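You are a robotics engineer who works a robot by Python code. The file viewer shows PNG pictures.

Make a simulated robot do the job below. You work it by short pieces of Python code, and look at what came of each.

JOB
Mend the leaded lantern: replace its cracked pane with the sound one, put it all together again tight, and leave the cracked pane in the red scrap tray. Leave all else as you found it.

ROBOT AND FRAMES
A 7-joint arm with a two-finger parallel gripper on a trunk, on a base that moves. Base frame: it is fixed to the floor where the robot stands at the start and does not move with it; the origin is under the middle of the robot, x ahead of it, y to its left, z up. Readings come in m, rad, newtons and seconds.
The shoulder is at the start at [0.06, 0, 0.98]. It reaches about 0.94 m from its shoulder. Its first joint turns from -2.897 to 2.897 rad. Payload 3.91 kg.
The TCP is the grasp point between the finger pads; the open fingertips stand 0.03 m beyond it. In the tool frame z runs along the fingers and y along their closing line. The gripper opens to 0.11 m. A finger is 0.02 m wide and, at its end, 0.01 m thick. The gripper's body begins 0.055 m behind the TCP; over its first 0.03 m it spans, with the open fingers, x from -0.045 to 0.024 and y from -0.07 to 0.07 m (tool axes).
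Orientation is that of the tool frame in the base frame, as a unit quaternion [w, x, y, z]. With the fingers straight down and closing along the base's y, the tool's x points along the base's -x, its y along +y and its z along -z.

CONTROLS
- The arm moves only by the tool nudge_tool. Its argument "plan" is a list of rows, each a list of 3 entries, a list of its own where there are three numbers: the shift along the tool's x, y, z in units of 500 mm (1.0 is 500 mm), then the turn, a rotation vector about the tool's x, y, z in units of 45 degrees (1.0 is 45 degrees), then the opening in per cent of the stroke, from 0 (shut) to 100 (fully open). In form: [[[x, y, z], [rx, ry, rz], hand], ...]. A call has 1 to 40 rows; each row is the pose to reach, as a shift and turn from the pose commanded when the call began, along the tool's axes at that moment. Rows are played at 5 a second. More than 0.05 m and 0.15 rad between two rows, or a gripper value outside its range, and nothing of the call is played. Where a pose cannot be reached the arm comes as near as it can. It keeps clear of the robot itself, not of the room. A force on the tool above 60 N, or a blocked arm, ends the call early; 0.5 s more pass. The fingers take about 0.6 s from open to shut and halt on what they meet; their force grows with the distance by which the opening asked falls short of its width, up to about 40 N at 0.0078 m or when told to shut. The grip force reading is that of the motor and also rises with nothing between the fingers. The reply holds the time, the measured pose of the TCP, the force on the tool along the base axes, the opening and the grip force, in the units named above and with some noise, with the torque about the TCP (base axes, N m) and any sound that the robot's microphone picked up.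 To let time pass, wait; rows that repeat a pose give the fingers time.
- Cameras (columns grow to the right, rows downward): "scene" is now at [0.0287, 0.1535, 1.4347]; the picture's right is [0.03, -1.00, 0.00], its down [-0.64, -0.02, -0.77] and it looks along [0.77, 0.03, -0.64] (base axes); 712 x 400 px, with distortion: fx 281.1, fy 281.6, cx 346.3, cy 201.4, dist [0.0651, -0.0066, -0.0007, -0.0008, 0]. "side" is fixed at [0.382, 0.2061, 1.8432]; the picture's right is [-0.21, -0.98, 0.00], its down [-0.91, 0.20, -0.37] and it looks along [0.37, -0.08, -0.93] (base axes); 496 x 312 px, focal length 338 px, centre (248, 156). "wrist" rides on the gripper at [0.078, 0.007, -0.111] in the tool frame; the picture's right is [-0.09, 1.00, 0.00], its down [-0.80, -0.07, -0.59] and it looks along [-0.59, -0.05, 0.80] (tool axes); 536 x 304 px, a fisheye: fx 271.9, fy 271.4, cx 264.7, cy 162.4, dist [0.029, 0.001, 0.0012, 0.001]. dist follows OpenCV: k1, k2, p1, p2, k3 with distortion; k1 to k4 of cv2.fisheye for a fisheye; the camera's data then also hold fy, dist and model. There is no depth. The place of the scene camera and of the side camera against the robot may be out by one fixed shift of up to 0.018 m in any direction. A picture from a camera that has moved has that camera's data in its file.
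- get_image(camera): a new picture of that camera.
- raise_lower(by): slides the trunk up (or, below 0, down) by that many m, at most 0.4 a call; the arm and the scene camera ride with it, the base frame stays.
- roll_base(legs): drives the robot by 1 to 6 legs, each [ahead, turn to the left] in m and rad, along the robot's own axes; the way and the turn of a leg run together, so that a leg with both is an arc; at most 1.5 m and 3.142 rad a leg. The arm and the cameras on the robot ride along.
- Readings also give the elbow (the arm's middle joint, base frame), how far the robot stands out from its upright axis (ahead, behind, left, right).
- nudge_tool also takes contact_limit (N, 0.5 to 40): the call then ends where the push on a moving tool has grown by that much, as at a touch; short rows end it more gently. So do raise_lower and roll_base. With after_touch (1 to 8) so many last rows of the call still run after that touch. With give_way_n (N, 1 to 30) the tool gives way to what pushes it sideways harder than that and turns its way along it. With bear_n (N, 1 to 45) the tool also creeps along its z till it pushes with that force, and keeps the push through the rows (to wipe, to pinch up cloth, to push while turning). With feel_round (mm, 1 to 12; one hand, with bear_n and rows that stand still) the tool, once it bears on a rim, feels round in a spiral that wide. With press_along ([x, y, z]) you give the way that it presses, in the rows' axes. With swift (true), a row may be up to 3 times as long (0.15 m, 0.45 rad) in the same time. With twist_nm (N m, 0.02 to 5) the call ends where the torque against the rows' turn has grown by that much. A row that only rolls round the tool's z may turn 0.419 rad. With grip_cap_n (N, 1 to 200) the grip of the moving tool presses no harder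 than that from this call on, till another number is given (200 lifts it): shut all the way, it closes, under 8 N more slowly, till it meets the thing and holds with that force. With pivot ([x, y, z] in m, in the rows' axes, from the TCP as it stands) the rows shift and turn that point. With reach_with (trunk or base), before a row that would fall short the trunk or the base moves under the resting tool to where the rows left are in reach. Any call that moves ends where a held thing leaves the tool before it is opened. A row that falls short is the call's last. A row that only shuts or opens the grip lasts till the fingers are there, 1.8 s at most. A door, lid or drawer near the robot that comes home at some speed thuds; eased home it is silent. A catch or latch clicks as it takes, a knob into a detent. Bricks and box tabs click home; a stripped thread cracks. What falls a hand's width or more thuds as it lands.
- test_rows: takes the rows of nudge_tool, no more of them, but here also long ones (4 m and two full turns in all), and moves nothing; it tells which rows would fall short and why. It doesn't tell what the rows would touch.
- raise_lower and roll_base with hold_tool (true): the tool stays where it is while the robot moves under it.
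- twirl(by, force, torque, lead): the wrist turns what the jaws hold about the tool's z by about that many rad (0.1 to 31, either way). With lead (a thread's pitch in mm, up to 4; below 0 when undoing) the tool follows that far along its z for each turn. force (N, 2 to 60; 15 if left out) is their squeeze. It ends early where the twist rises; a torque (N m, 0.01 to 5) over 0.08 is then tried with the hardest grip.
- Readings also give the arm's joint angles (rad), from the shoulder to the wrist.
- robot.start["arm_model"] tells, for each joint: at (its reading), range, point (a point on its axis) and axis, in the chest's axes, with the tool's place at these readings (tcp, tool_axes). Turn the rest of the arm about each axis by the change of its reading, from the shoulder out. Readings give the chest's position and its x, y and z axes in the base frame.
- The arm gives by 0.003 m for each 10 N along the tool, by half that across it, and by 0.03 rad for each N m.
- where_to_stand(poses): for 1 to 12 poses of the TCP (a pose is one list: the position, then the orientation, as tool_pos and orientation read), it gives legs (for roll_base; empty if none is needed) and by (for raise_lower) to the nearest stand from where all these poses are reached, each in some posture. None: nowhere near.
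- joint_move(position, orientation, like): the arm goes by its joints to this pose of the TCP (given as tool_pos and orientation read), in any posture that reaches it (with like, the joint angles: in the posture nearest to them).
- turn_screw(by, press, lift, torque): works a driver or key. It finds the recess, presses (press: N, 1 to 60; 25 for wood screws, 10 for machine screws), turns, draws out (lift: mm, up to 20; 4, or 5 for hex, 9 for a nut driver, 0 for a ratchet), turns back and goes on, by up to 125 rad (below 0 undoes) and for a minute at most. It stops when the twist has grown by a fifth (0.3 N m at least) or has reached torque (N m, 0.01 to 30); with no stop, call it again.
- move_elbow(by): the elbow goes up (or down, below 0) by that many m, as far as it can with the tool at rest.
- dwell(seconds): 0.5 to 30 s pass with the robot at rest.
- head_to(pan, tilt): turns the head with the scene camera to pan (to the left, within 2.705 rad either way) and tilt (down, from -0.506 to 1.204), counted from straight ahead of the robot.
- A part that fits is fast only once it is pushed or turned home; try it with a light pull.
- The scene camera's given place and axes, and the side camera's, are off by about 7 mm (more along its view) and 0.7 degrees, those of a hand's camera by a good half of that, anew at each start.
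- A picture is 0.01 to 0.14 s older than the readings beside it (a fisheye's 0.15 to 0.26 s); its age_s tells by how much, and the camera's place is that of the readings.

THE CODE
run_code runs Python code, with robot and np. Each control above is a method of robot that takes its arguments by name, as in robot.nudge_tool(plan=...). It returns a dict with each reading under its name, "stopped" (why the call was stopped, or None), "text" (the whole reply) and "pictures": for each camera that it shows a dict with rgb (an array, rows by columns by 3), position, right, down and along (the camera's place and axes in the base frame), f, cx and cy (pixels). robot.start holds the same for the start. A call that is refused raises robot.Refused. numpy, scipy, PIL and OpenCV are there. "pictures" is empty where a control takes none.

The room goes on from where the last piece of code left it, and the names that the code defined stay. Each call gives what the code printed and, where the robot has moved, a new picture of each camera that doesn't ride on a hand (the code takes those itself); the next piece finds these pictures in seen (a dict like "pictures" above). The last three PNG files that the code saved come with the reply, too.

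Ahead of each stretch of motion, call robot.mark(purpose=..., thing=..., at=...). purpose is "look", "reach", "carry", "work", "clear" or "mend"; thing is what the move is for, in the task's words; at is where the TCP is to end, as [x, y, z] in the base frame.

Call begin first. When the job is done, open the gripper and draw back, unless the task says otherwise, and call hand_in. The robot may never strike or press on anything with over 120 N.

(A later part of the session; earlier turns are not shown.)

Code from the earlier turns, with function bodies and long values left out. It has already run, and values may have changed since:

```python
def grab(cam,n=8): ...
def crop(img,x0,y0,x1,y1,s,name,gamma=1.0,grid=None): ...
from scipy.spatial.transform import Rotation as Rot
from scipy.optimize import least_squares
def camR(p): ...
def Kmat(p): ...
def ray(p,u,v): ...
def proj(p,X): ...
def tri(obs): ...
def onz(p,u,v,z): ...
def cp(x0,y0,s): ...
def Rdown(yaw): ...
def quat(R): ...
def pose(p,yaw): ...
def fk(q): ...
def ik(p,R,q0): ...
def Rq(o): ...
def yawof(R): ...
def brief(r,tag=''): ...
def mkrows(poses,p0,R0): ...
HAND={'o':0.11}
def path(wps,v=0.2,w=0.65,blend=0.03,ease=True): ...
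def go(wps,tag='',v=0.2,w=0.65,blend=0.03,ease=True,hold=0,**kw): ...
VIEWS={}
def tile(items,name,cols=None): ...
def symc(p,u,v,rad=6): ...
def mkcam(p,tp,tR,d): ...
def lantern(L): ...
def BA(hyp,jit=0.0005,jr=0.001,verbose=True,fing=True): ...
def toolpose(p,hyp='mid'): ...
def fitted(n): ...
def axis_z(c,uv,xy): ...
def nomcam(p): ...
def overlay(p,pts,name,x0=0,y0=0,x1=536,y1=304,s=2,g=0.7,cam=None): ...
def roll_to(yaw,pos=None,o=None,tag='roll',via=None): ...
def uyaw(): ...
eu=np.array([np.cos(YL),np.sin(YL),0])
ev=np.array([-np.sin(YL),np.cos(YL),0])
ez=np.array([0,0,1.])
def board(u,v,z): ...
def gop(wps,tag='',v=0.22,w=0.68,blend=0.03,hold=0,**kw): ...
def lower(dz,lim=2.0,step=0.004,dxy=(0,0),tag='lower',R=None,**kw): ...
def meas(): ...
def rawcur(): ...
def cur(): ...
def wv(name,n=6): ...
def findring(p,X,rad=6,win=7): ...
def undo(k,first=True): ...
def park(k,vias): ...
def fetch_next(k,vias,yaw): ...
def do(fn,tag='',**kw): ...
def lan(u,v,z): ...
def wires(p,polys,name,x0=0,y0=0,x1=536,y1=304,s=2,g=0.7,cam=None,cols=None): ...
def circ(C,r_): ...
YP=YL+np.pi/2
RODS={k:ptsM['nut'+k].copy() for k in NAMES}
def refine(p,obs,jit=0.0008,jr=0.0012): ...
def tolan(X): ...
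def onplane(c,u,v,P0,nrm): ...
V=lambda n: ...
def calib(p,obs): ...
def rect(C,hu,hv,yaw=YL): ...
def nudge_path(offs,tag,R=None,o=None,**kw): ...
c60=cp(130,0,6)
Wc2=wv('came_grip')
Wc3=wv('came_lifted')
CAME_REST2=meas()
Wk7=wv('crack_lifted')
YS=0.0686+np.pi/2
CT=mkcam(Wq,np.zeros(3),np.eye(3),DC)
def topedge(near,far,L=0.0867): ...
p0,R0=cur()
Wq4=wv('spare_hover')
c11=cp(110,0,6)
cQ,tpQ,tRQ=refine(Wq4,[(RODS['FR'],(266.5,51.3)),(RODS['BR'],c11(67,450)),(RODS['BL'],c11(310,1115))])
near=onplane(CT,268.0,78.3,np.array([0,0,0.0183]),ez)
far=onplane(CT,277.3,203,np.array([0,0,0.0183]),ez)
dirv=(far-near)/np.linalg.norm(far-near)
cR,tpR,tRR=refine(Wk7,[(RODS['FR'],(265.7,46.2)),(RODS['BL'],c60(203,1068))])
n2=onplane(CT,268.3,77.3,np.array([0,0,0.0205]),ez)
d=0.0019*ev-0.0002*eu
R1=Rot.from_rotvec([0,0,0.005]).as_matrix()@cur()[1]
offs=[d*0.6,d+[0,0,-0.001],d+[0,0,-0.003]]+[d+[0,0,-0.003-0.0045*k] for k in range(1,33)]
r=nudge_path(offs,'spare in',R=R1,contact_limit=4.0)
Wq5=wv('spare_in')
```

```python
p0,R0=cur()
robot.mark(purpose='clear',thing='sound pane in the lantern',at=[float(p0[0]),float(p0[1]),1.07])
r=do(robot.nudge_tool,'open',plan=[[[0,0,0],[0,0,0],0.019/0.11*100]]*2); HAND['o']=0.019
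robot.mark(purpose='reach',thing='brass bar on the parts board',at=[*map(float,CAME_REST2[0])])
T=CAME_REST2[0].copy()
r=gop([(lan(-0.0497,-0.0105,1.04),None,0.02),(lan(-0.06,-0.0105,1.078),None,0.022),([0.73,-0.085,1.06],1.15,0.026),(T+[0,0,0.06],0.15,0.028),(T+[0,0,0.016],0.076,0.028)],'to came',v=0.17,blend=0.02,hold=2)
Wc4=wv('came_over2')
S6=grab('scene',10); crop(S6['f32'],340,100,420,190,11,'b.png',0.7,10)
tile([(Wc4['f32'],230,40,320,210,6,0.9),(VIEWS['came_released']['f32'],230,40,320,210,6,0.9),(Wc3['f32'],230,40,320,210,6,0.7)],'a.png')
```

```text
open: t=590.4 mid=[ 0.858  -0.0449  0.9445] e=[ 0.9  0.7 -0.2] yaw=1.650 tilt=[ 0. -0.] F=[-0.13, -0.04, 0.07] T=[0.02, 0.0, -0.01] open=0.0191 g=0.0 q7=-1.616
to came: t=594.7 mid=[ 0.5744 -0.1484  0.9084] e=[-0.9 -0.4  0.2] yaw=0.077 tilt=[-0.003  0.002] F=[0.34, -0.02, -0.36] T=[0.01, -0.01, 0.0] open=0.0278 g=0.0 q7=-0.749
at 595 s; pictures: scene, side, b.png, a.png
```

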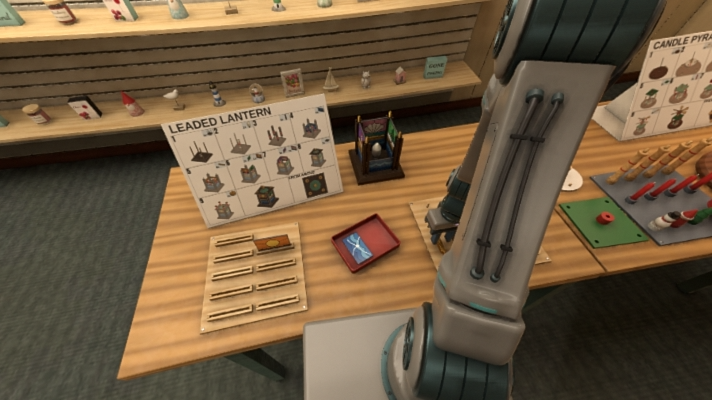

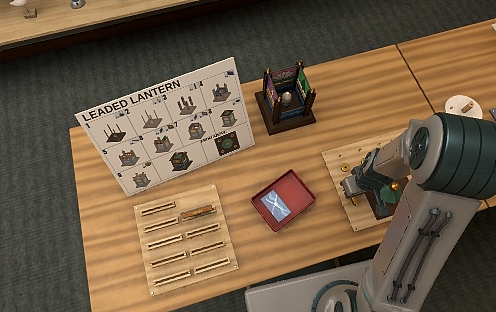

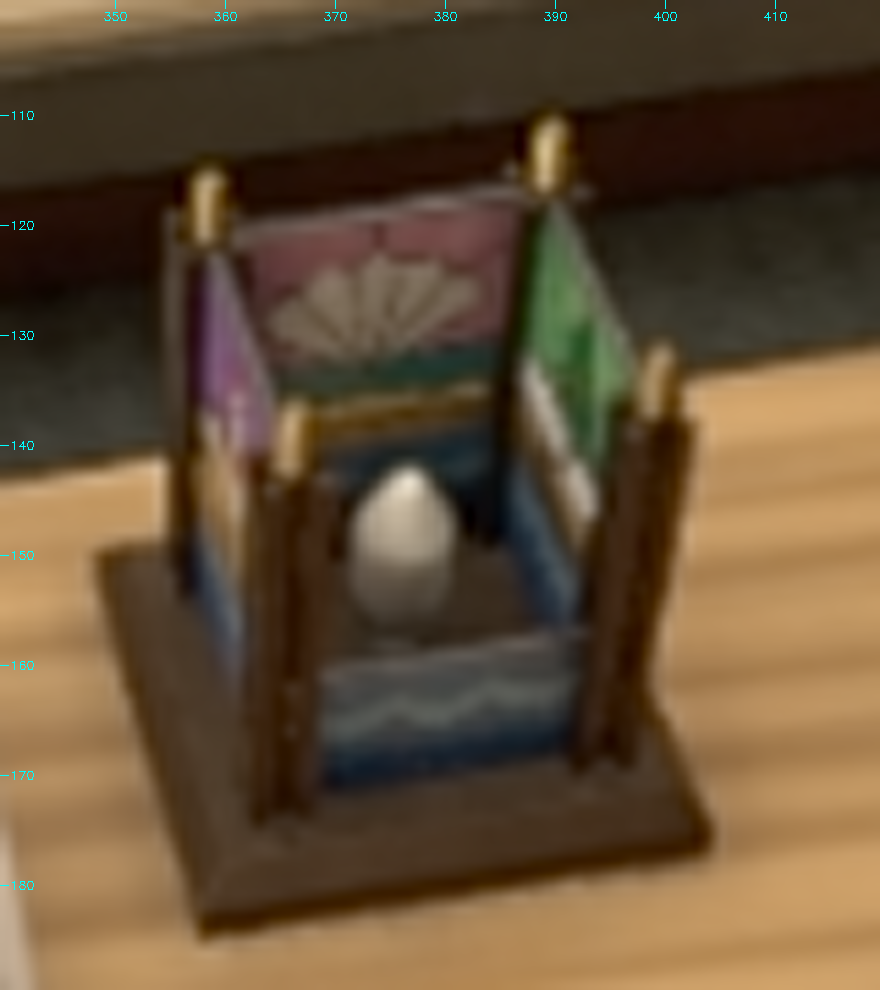

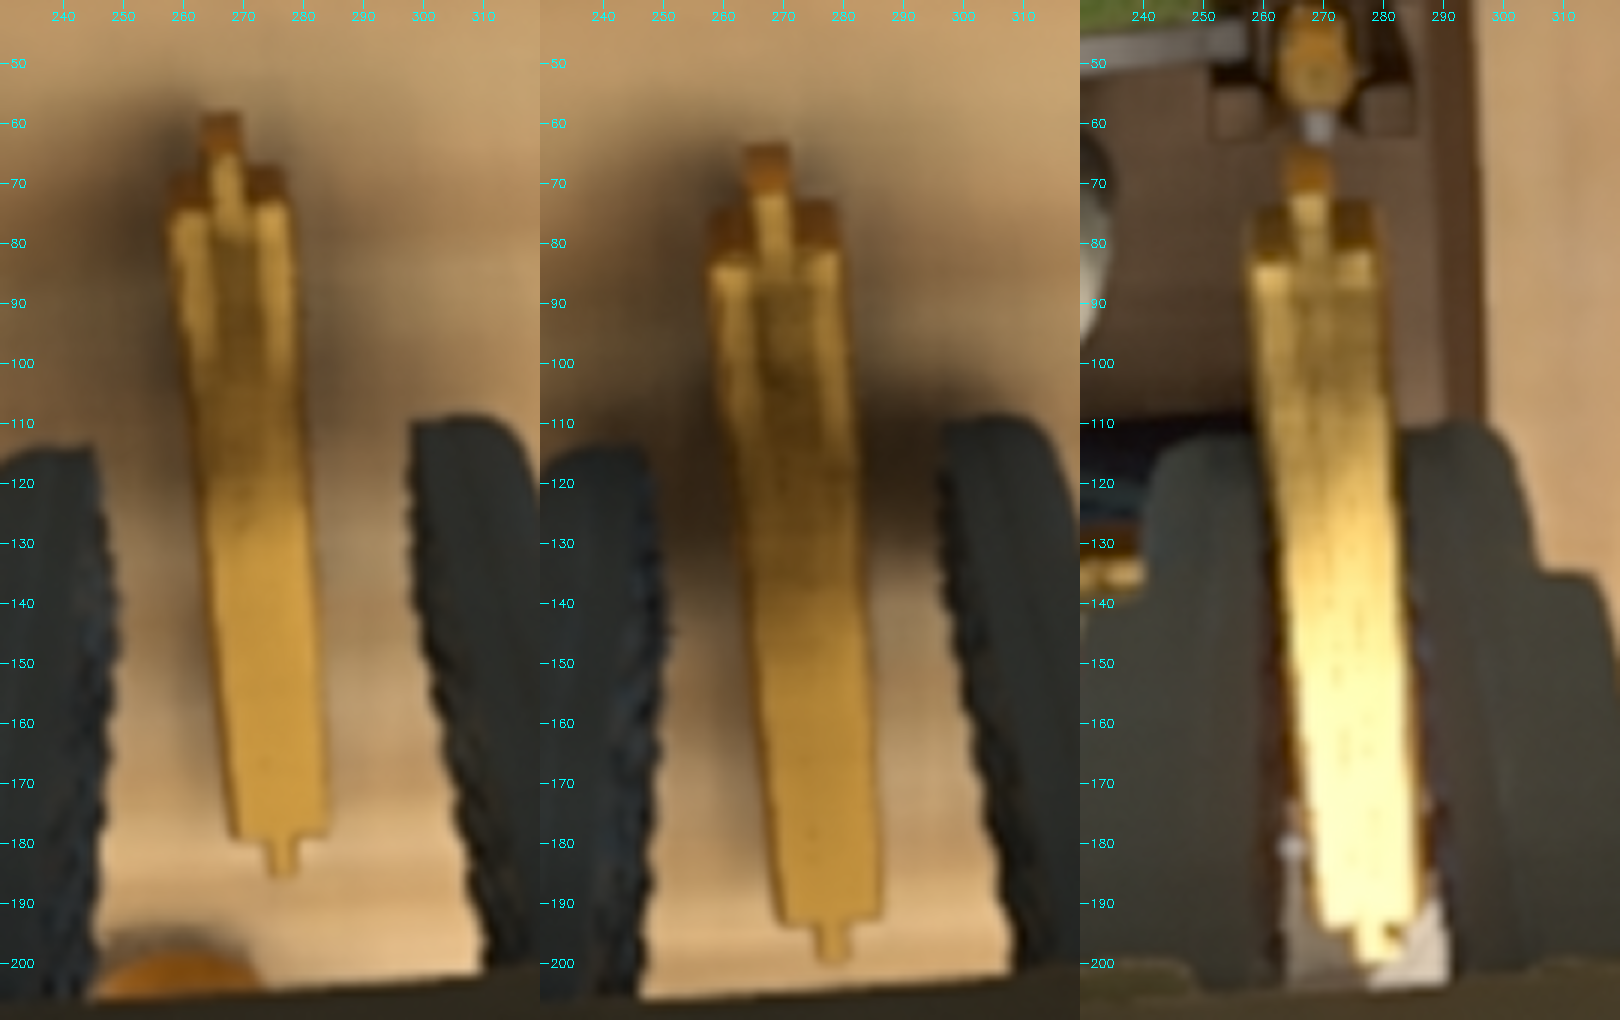

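```python
A0,B0_=topedge((268,71.3),(278.3,200),0.0862); A1,B1=topedge((267.2,64.8),(276.4,185.7),0.0862); print(A0,B0_,A1,B1)
tp,tR=toolpose(Wc4); d=tR@((A1+B1)/2-(A0+B0_)/2); d[2]=0.8923-tp[2]; print(d)
p0,R0=cur()
r=go([(p0+d*[1,1,0.4],Rdown(0.076),0.024),(p0+d,Rdown(0.076),0.02)],'round came',v=0.04)
r=do(robot.nudge_tool,'pinch came',plan=[[[0,0,0],[0,0,0],0]]*3,grip_cap_n=22); HAND['o']=0
assert 0.008<r['opening']<0.015
robot.mark(purpose='carry',thing='brass bar back into the lantern',at=[*map(float,lan(-0.0495,-0.007,0.961))])
p0,_=cur()
r=gop([(p0+[0,0,0.055],0.15,0),([0.73,-0.085,1.06],1.2,0),(lan(-0.058,-0.007,1.082),YP,0),(lan(-0.0497,-0.007,1.072),YP,0),(lan(-0.0497,-0.007,1.053),YP,0)],'carry came',v=0.17,blend=0.015,hold=2)
Wc5=wv('came_hover'); overlay(Wc5,RODS,'a.png',80,0,320,210,6,0.6)
print(tolan(meas()[0]))
```

```text
[0.0351 0.0005 0.0214] [-0.0511 -0.0001  0.0214] [0.034  0.0001 0.0371] [-0.0521 -0.0009  0.0371]
[ 0.001  -0.0005 -0.0161]
round came: t=596.0 mid=[ 0.576  -0.1493  0.8933] e=[ 0.  -0.7  1.1] yaw=0.078 tilt=[-0.003 -0.   ] F=[0.7, 0.7, 0.7] T=[0.0, -0.02, 0.0] open=0.0207 g=0.0 q7=-0.754
pinch came: t=597.2 mid=[ 0.5762 -0.1495  0.8931] e=[ 0.2 -0.6  0.5] yaw=0.078 tilt=[-0.003 -0.   ] F=[-0.14, 0.13, 0.09] T=[-0.01, 0.0, -0.03] open=0.011 g=19.1 q7=-0.754
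carry came: t=601.1 mid=[ 0.8582 -0.0412  1.0558] e=[1.3 1.4 2.8] yaw=1.643 tilt=[-0.002 -0.004] F=[0.45, -0.12, -0.91] T=[0.0, 0.04, -0.02] open=0.011 g=19.5 q7=-1.618
[-0.0483 -0.0057  1.0558]
at 601 s; pictures: scene, side, a.png
```

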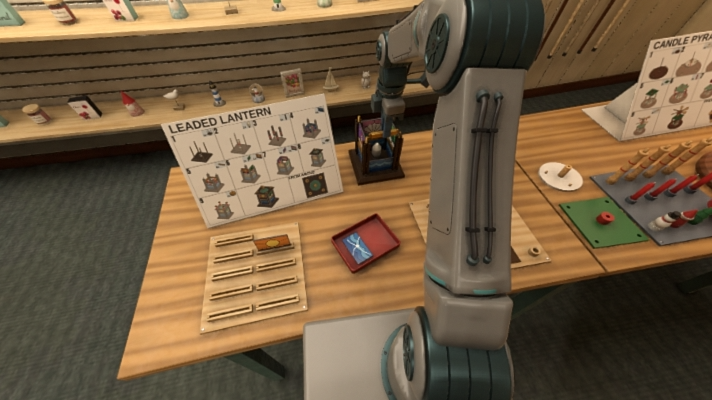

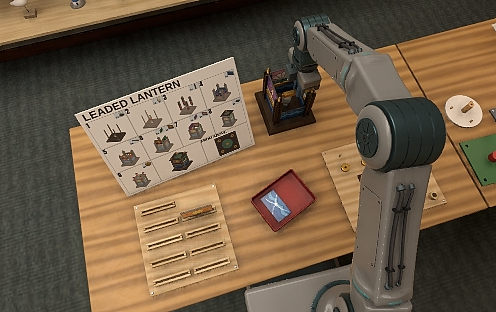

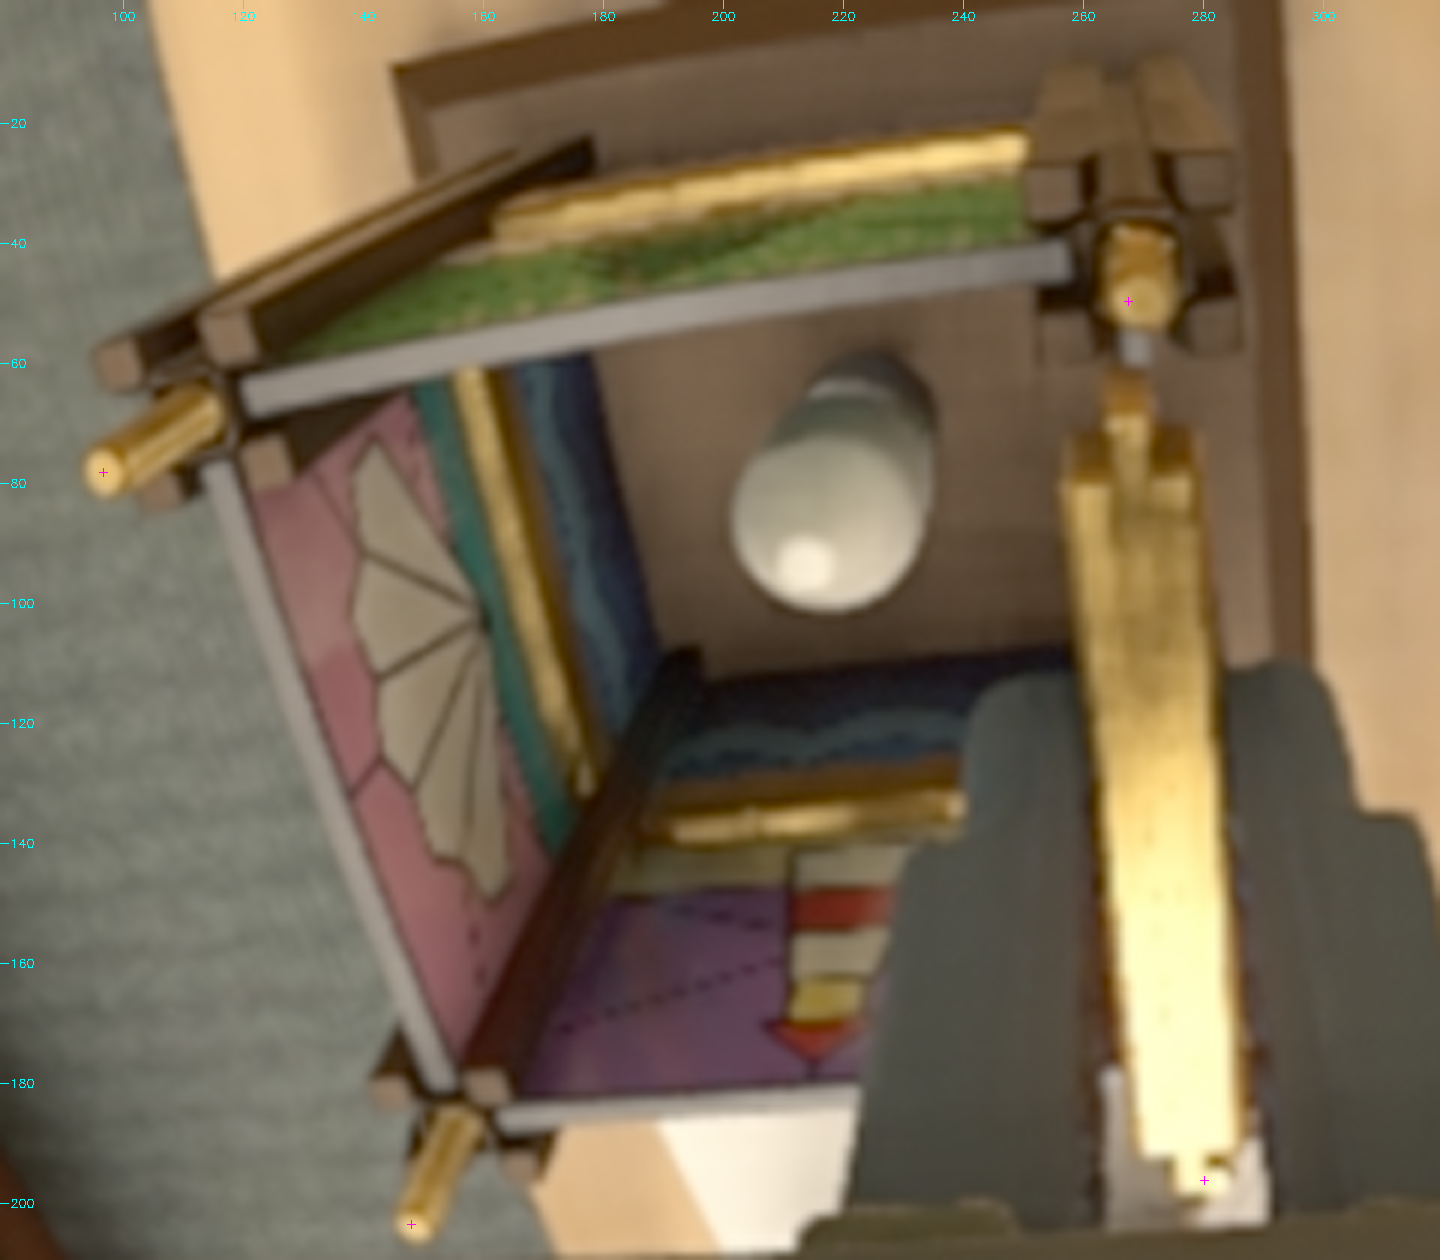

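```python
c80=cp(80,0,6)
cQ,tpQ,tRQ=refine(Wc5,[(RODS['FR'],c80(1141,298)),(RODS['BR'],c80(105,472)),(RODS['BL'],c80(414,1223))])
A,B=topedge(c80(1130,413),c80(1195,1194),0.0862); print(A,B)
a,b=tolan(tpQ+tRQ@A),tolan(tpQ+tRQ@B); print('tool',tolan(tpQ),'ends',a*1000,b*1000)
cR,tpR,tRR=refine(Wc3,[(RODS['FR'],c60(836,315)),(RODS['BL'],c60(113,1227))])
print('on the way out',tolan(tpR+tRR@A0)*1000,tolan(tpR+tRR@B0_)*1000)
```

```text
refine [ 0.9   0.32 -0.58  0.38  0.11  0.28] res [-0.38  0.07  0.22 -0.36  0.17  0.36]
[0.0367 0.0005 0.0212] [-0.0495  0.0002  0.0212]
tool [-0.0474 -0.0054  1.0552] ends [ -48.0261  -42.1828 1034.1738] [ -47.629    44.0157 1033.863 ]
refine [ 0.18  0.05 -0.7  -0.17  0.2  -0.32] res [ 0.02  0.13 -0.05 -0.23]
on the way out [ -48.3759  -42.2423 1034.6585] [ -48.315    43.9575 1034.5148]
at 601 s; pictures: none, as the robot has not moved
```

```python
d=-0.0008*ev-0.0012*eu
R1=Rot.from_rotvec([0,0,0.002]).as_matrix()@cur()[1]
offs=[d*0.6+[0,0,-0.001],d+[0,0,-0.003]]+[d+[0,0,-0.003-0.0045*k] for k in range(1,23)]
r=nudge_path(offs,'came in',R=R1,contact_limit=4.0)
Wc6=wv('came_in'); overlay(Wc6,RODS,'a.png',180,0,340,210,6,0.6)
print(tolan(meas()[0]),tolan(cur()[0]))
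```

```text
came in: t=602.8 mid=[ 0.856  -0.043   1.0412] e=[-0.2  0.1  0. ] yaw=1.643 tilt=[-0.001 -0.005] F=[-1.2, -0.3, 0.6] T=[-0.01, 0.02, -0.01] open=0.011 g=19.9 q7=-1.618
    STOP: stopped in row 6: the force on the tool changed by as much as was asked; the commanded pose now lies on the row's line, as far along as the tool got
[-0.0507 -0.0073  1.0412] [-0.0505 -0.0073  1.0412]
at 603 s; pictures: scene, side, a.png
```

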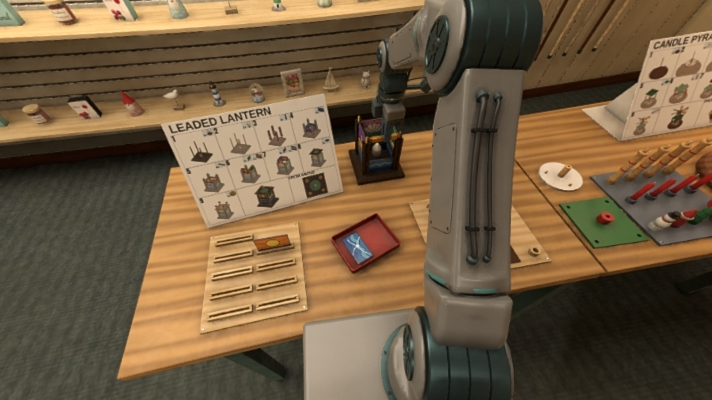

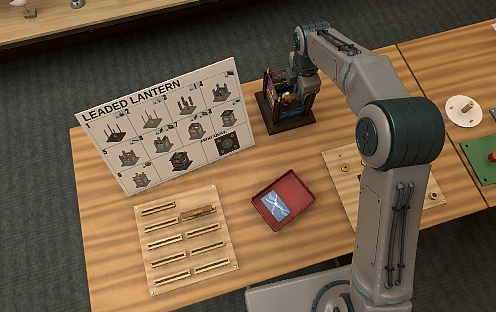

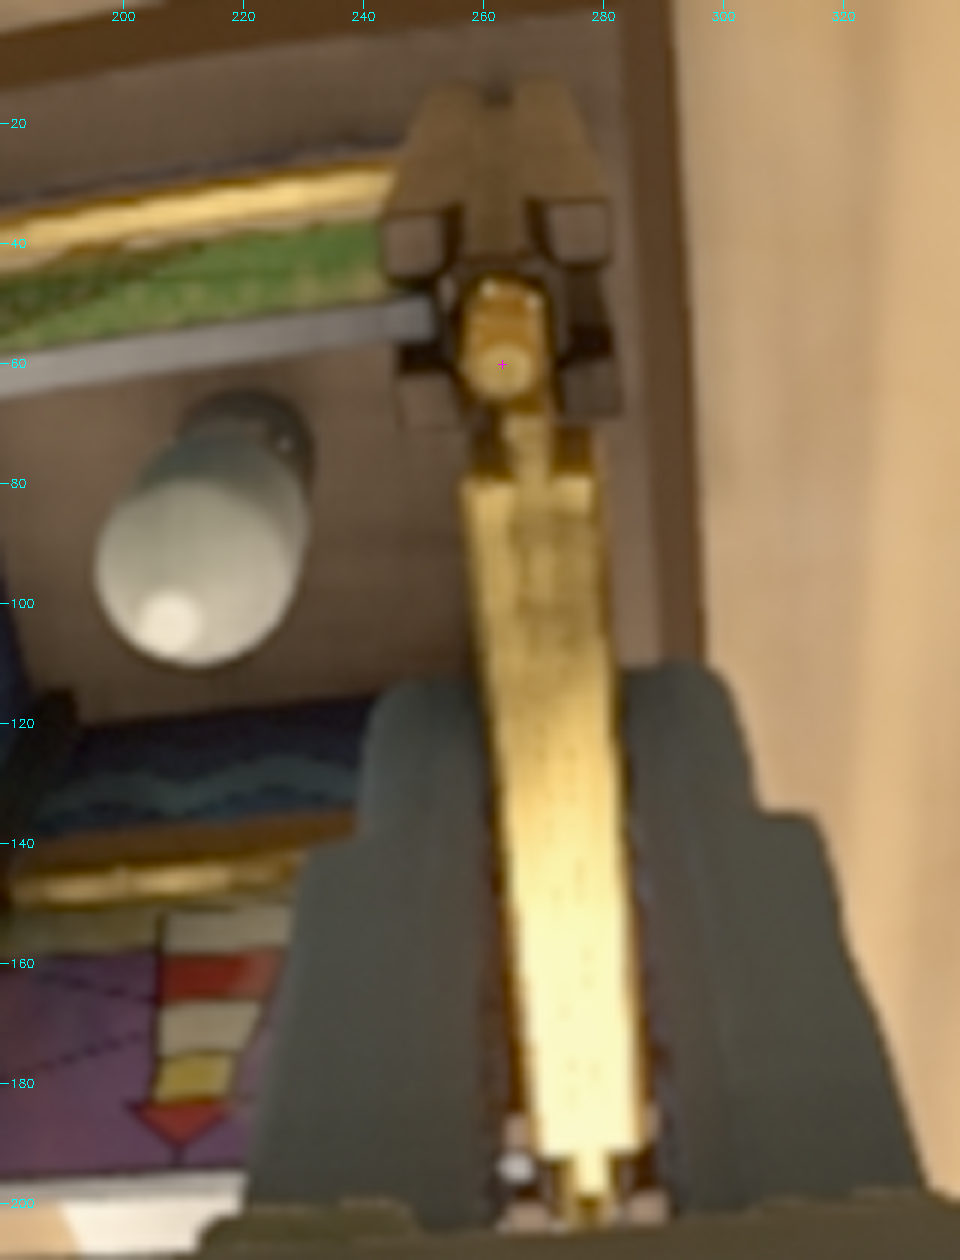

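```python
d=0.0009*eu+0.0002*ev
R1=Rot.from_rotvec([0,0,0.006]).as_matrix()@cur()[1]
offs=[d+[0,0,0.0003],d+[0,0,-0.001]]+[d+[0,0,-0.001-0.0045*k] for k in range(1,20)]
r=nudge_path(offs,'came in',R=R1,contact_limit=6.0)
Wc6=wv('came_in'); overlay(Wc6,RODS,'a.png',180,0,340,210,6,0.6)
print(tolan(meas()[0]),tolan(cur()[0]))
```

```text
came in: t=604.2 mid=[ 0.8561 -0.0435  1.0415] e=[-0.1 -0.5  0. ] yaw=1.652 tilt=[-0.003 -0.002] F=[0.1, 0.1, -0.8] T=[0.0, 0.0, 0.01] open=0.011 g=19.3 q7=-1.625
    STOP: stopped in row 5: the force on the tool changed by as much as was asked; the commanded pose now lies on the row's line, as far along as the tool got
[-0.0507 -0.0078  1.0415] [-0.0506 -0.0075  1.0415]
at 604 s; pictures: scene, side, a.png
```

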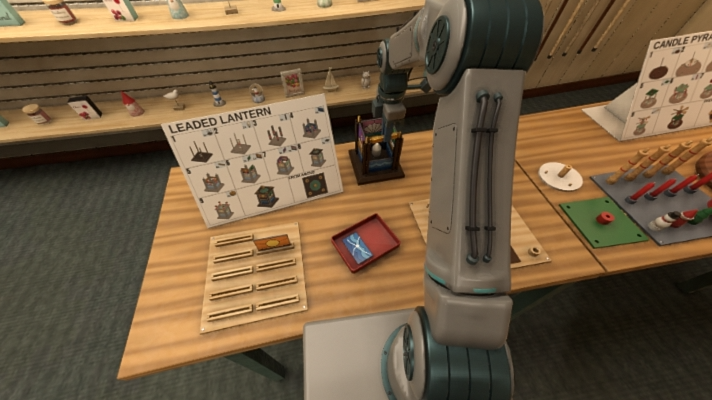

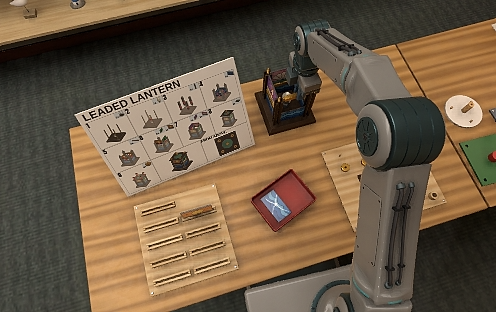

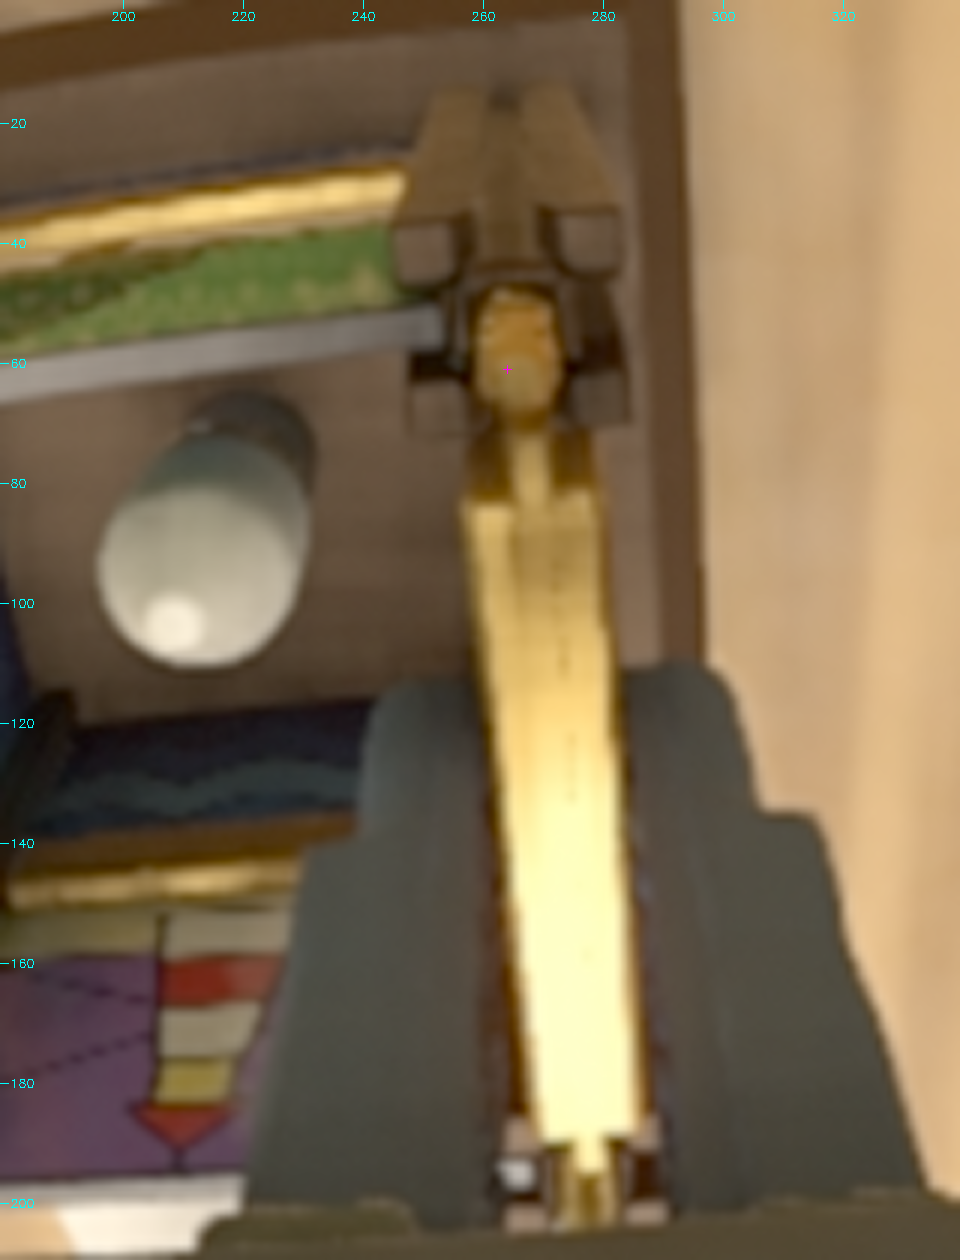

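```python
overlay(Wc6,RODS,'a.png',50,20,320,210,5,0.6)
tile([(Wc6['f32'],240,30,295,95,12,0.5),(Wc6['f32'],250,160,305,210,12,0.6)],'b.png')
S7=grab('scene',12); crop(S7['f32'],345,105,415,180,13,'c.png',0.7,10)
```

```text
at 604 s; pictures: a.png, b.png, c.png
```

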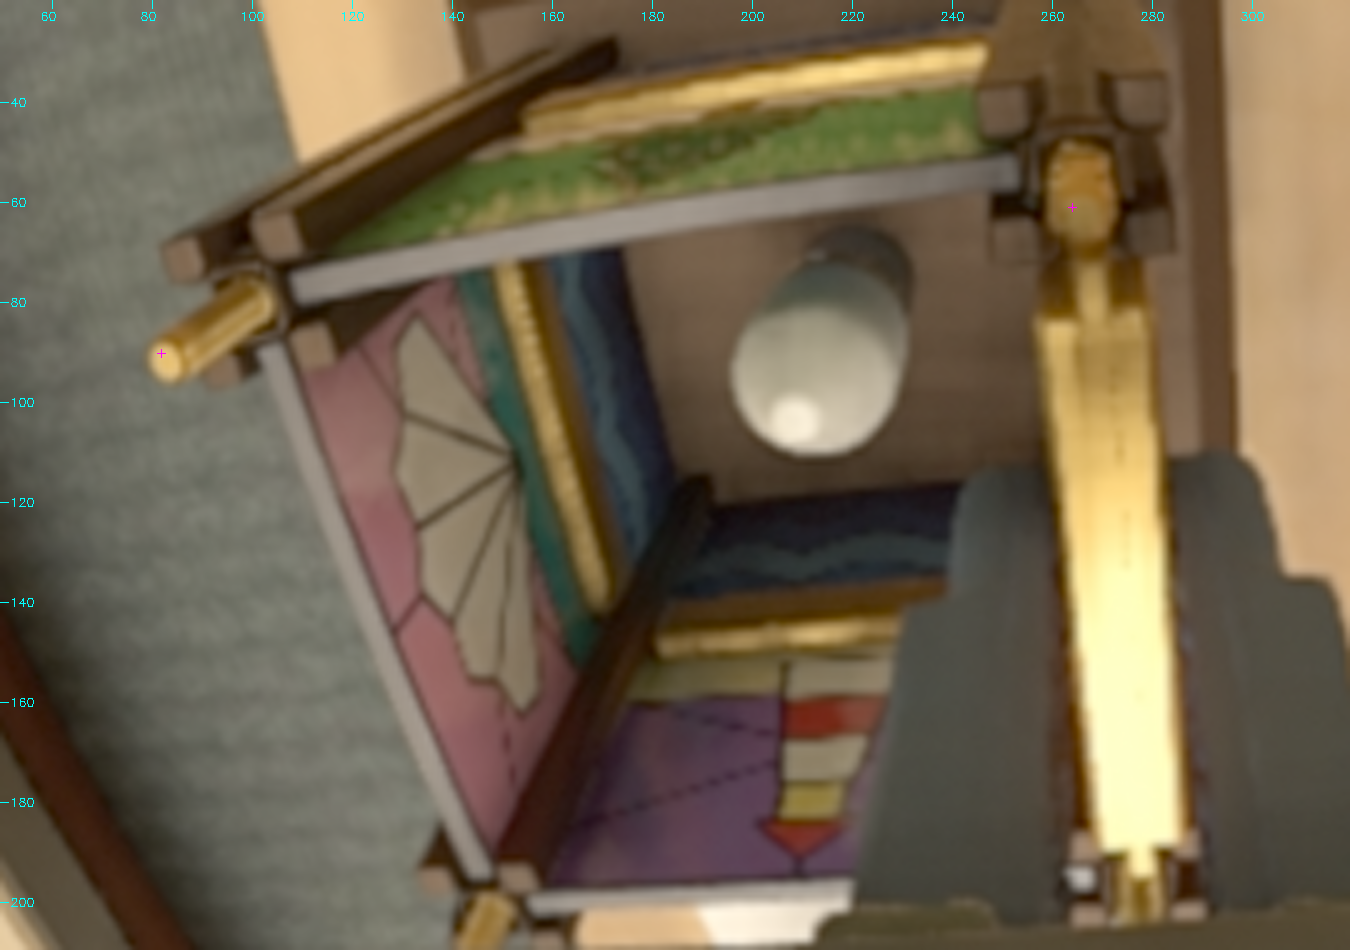

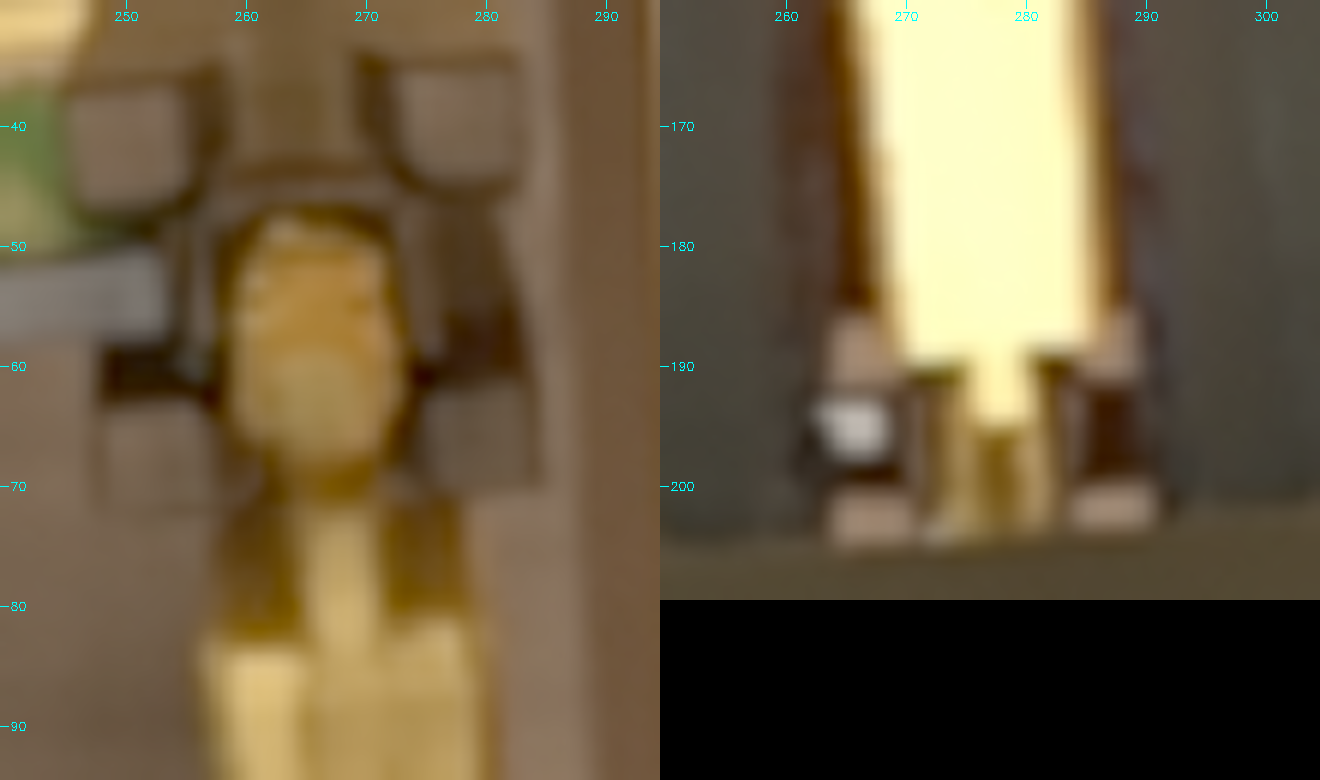

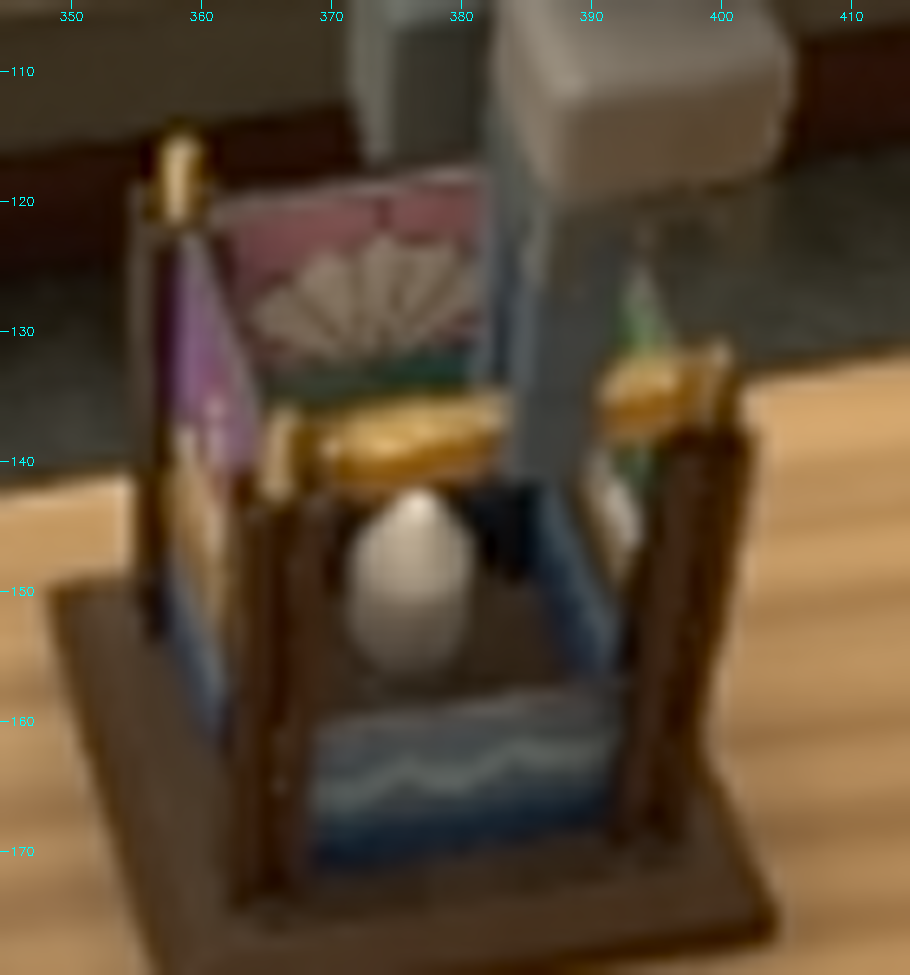

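```python
c50=cp(50,20,5)
cQ,tpQ,tRQ=refine(Wc6,[(RODS['FR'],(265.7,62.7)),(RODS['BR'],c50(166,360))])
print('tool',tolan(tpQ)*1000,yawof(tRQ),tRQ[:,2])
# bar model from the level views
P=lambda uv,z:onplane(CT,*uv,np.array([0,0,z]),ez)
print('level: near body top',P((268.4,82.3),0.0214),'far body',P((277.7,193.3),0.0214),'near body bottom',onplane(CT,267.8,73.5,P((268.4,82.3),0.0214),np.array([1.,0,0])))
hb=(P((268.4,82.3),0.0214)[0]-P((277.7,193.3),0.0214)[0])/2; print('half body',hb)
mod=np.array([[0.0431,0,-0.007],[hb,0,-0.007],[hb,0,0.007],[-hb,0,-0.007],[-0.0431,0,-0.007]])
obs=np.array([(267.6,71.5),(268.3,82.3),(268,71),(277.5,189),(277.9,195.3)])
mk=lambda q,M:(Rot.from_rotvec([0,q[3],0]).as_matrix()@M.T).T+q[:3]
s=least_squares(lambda q:np.r_[(proj(CT,mk(q,mod))-obs).ravel(),(mk(q,np.array([[0.0064,0,-0.002]]))[0][[0,2]]-[0,0.0262])/0.001],[-0.0064,0,0.028,0.1]); print(s.x,s.fun.round(1))
for n,X in zip(['near tongue bottom','near body bottom','far tongue bottom','far tongue top','centre'],mk(s.x,np.array([[0.0431,0,0.007],[hb,0,0.007],[-0.0431,0,0.007],[-0.0431,0,-0.007],[0,0,0]]))): print(n,tolan(tpQ+tRQ@X)*1000)
for n,uv in [('FR rib in',(252.5,72)),('FR rib out',(279.5,70.2)),('FL rib in',(266.5,185.5)),('FL rib out',(287,184.8))]: print(n,tolan(onz(cQ,*uv,1.009))*1000)
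```

```text
refine [ 0.75 -0.74 -0.37  0.    0.06 -0.1 ] res [-0.08  0.    0.01 -0.09]
tool [ -49.9588   -8.5637 1041.0876] 1.6519632331630505 [-0.0027 -0.0018 -1.    ]
level: near body top [0.0294 0.0002 0.0214] far body [-0.045  -0.0001  0.0214] near body bottom [0.0294 0.     0.0361]
half body 0.03717310028020698
[-0.0062  0.0002  0.0285  0.0756] [-0.4 -0.5 -0.  -0.  -0.2  0.8  0.4 -0.1  0.5 -0.3  0.  -0.2]
near tongue bottom [ -49.9366  -45.9083 1008.9387]
near body bottom [ -49.9803  -39.9993 1008.4815]
far tongue bottom [ -50.5712   40.0324 1002.2892]
far tongue top [ -50.539    41.1127 1016.2474]
centre [ -50.2378   -2.3978 1012.5931]
FR rib in [ -41.9471  -40.7779 1009.    ]
FR rib out [ -56.2121  -40.5677 1009.    ]
FL rib in [ -42.8833   38.2644 1009.    ]
FL rib out [ -56.8559   38.9061 1009.    ]
at 604 s; pictures: none, as the robot has not moved
```

```python
robot.mark(purpose='mend',thing='brass bar caught at the groove mouth',at=[*map(float,lan(-0.0495,-0.006,0.961))])
d=0.0005*eu+0.0026*ev
offs=[d*0.5,d,d+[0,0,-0.001]]+[d+[0,0,-0.001-0.003*k] for k in range(1,8)]
r=nudge_path(offs,'came in',contact_limit=3.5,grip_cap_n=32)
Wc7=wv('came_in2'); overlay(Wc7,RODS,'a.png',180,0,340,210,6,0.6)
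print(tolan(meas()[0]),tolan(cur()[0]))
```

```text
came in: t=606.7 mid=[ 0.8564 -0.0405  1.0193] e=[-0.   0.  -0.1] yaw=1.652 tilt=[-0.004 -0.002] F=[-0.2, 0.3, 0.0] T=[-0.06, 0.03, -0.04] open=0.0111 g=27.2 q7=-1.616
[-0.0501 -0.0048  1.0193] [-0.0501 -0.0049  1.0194]
at 607 s; pictures: scene, side, a.png
```

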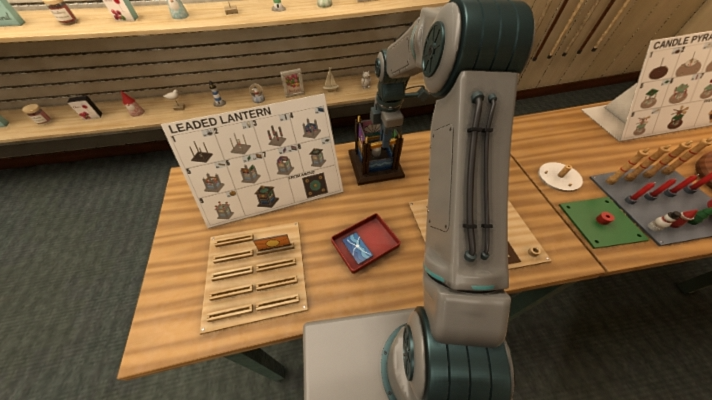

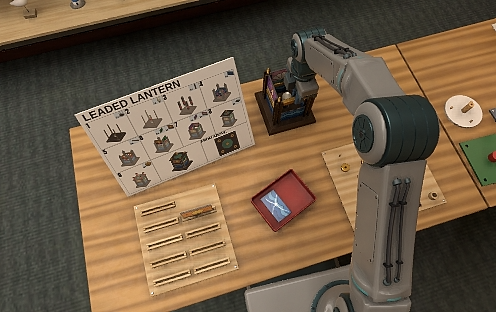

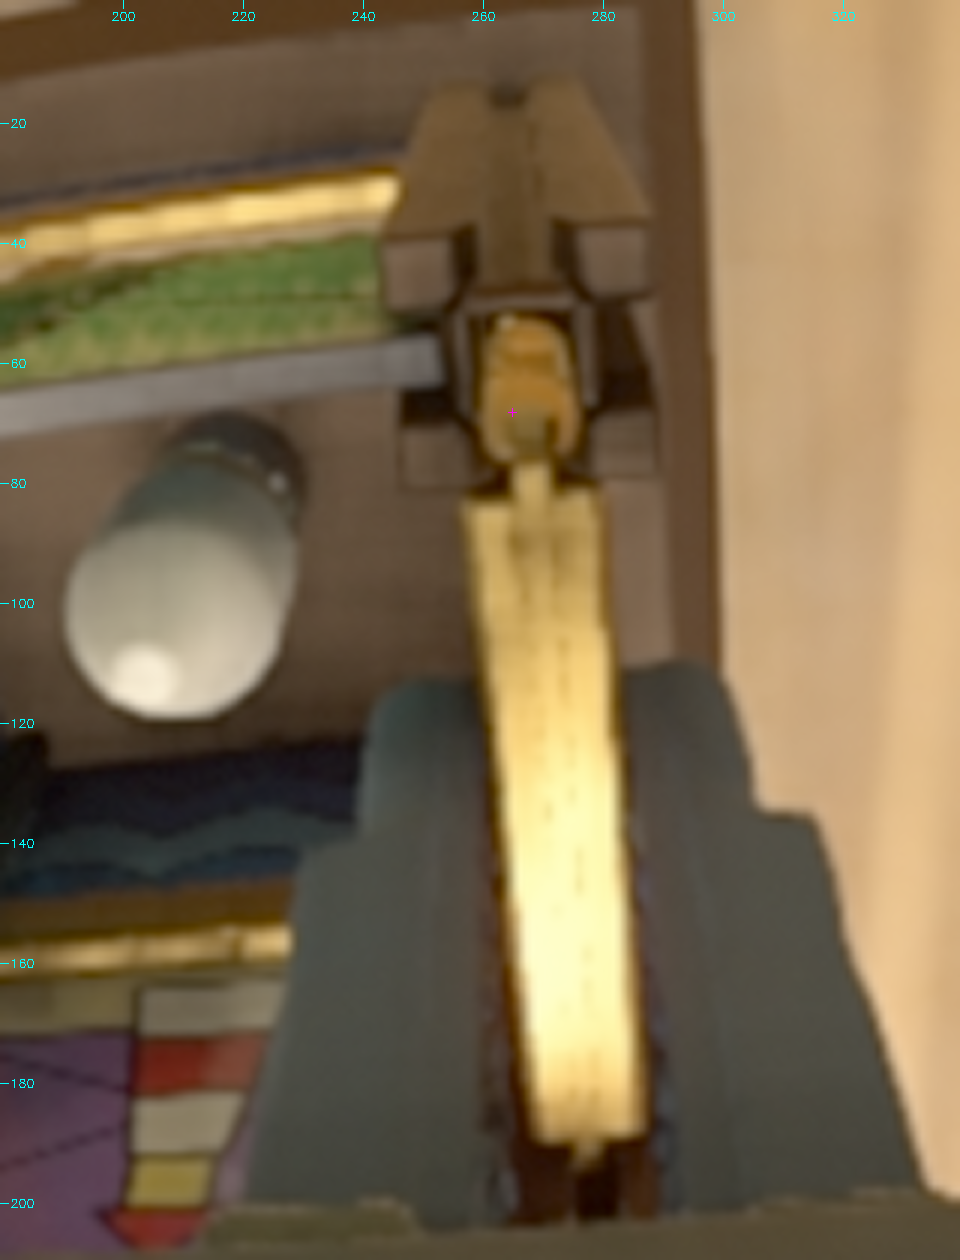

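```python
robot.mark(purpose='carry',thing='brass bar onto the sound pane',at=[*map(float,lan(-0.0495,-0.006,0.961))])
d=-0.0006*ev
offs=[d*min(1,k/4)+[0,0,-0.0045*k] for k in range(1,12)]+[d+[0,0,-0.0495-0.002*k] for k in range(1,8)]
r=nudge_path(offs,'came seat',contact_limit=6.0,grip_cap_n=14)
Wc8=wv('came_seat'); print(tolan(meas()[0]),tolan(cur()[0]))
tile([(Wc8['f32'],220,60,330,210,6,0.6),(Wc2['f32'],220,60,330,210,6,0.6)],'a.png')
```

```text
came seat: t=611.0 mid=[ 0.857  -0.042   0.9593] e=[ 0.6 -0.9  0. ] yaw=1.650 tilt=[0.001 0.001] F=[-0.5, 0.5, 0.6] T=[-0.01, 0.04, 0.02] open=0.0112 g=15.4 q7=-1.604
    STOP: stopped in row 18: the force on the tool changed by as much as was asked; the commanded pose now lies on the row's line, as far along as the tool got
[-0.0496 -0.0064  0.9593] [-0.0499 -0.0058  0.9593]
at 611 s; pictures: scene, side, a.png
```

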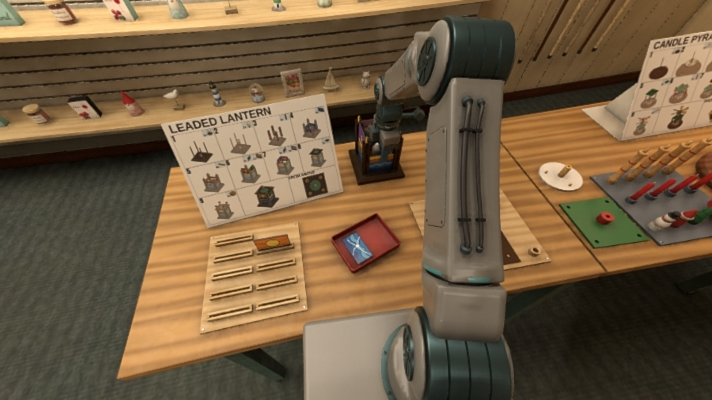

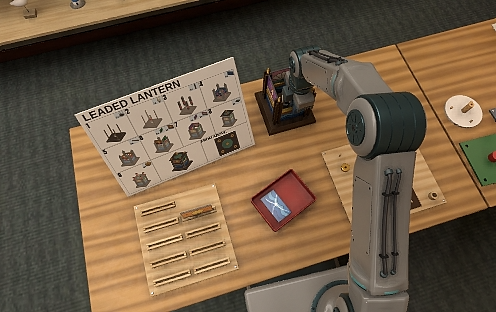

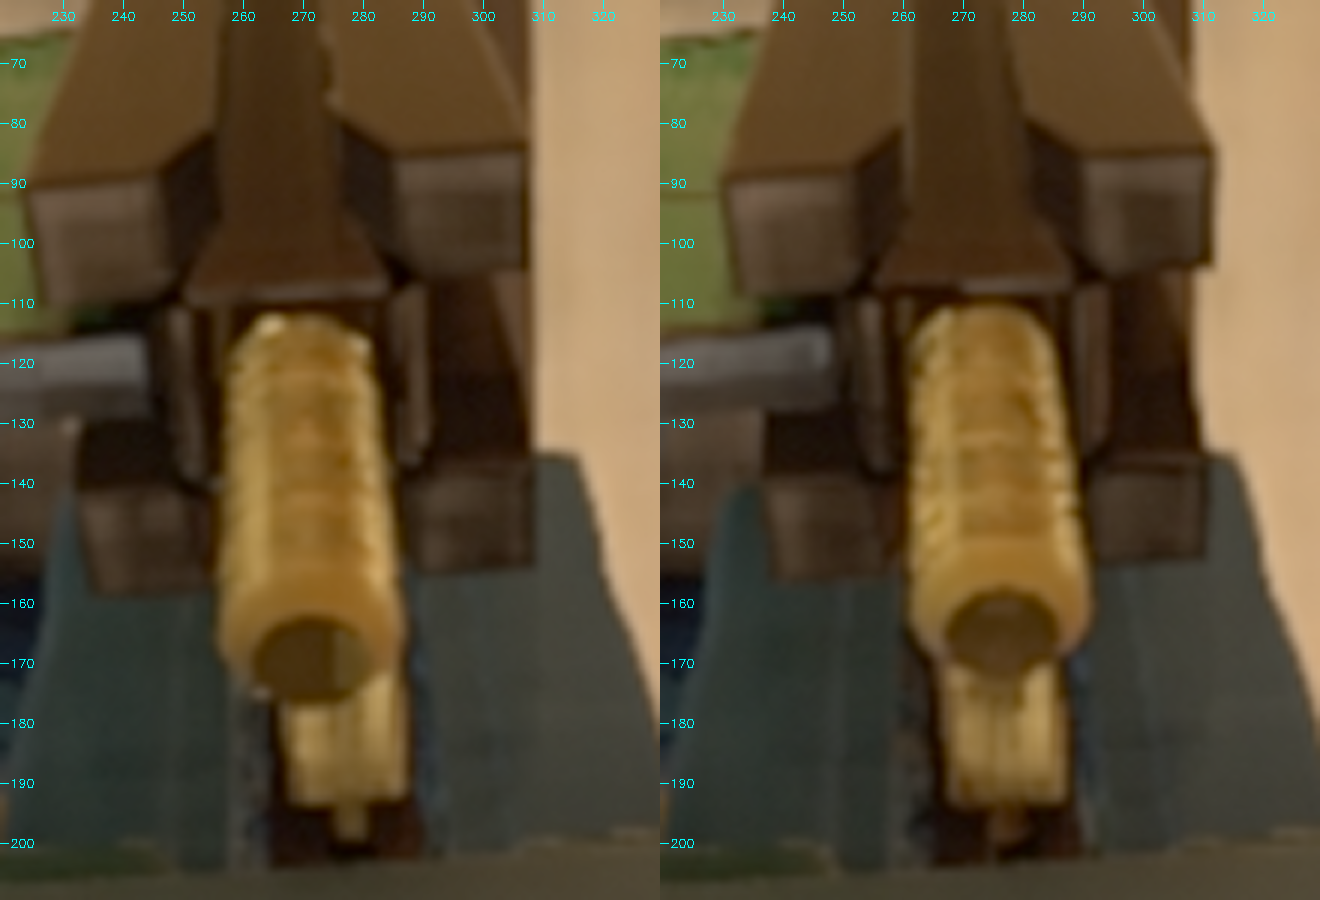

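```python
p0,R0=cur()
robot.mark(purpose='clear',thing='brass bar in the lantern',at=[float(p0[0]),float(p0[1]),1.07])
r=do(robot.nudge_tool,'open',plan=[[[0,0,0],[0,0,0],0.024/0.11*100]]*2); HAND['o']=0.024
T=np.array([0.6176,0.3045,0.940])
robot.mark(purpose='reach',thing='upper front pane (sun) in the rack',at=[*map(float,T)])
r=gop([(lan(-0.0497,-0.006,1.04),None,None),(lan(-0.06,-0.006,1.078),None,None),([0.72,0.07,1.07],YS,None),(T+[0,0,0.07],YS,None),(T+[0,0,0.026],YS,None)],'to sun',v=0.17,blend=0.02,hold=2)
Wu=wv('sun_over2'); crop(Wu['f32'],200,0,340,210,6,'a.png',0.8,10)
S8=grab('scene',10); D8=grab('side',8); crop(D8['f32'],245,50,330,140,11,'b.png',0.7,10); crop(S8['f32'],340,100,420,190,11,'c.png',0.7,10)
```

```text
open: t=611.7 mid=[ 0.8566 -0.0419  0.9588] e=[-0.1 -0.4 -0.5] yaw=1.650 tilt=[0.001 0.   ] F=[0.3, -0.01, 0.04] T=[0.01, 0.0, -0.02] open=0.0244 g=0.1 q7=-1.604
to sun: t=616.2 mid=[0.618  0.3031 0.9664] e=[ 0.4 -1.4  0.4] yaw=1.642 tilt=[ 0.003 -0.   ] F=[0.06, -0.15, 0.06] T=[0.0, 0.02, -0.02] open=0.0244 g=0.1 q7=-0.681
at 616 s; pictures: scene, side, a.png, b.png, c.png
```

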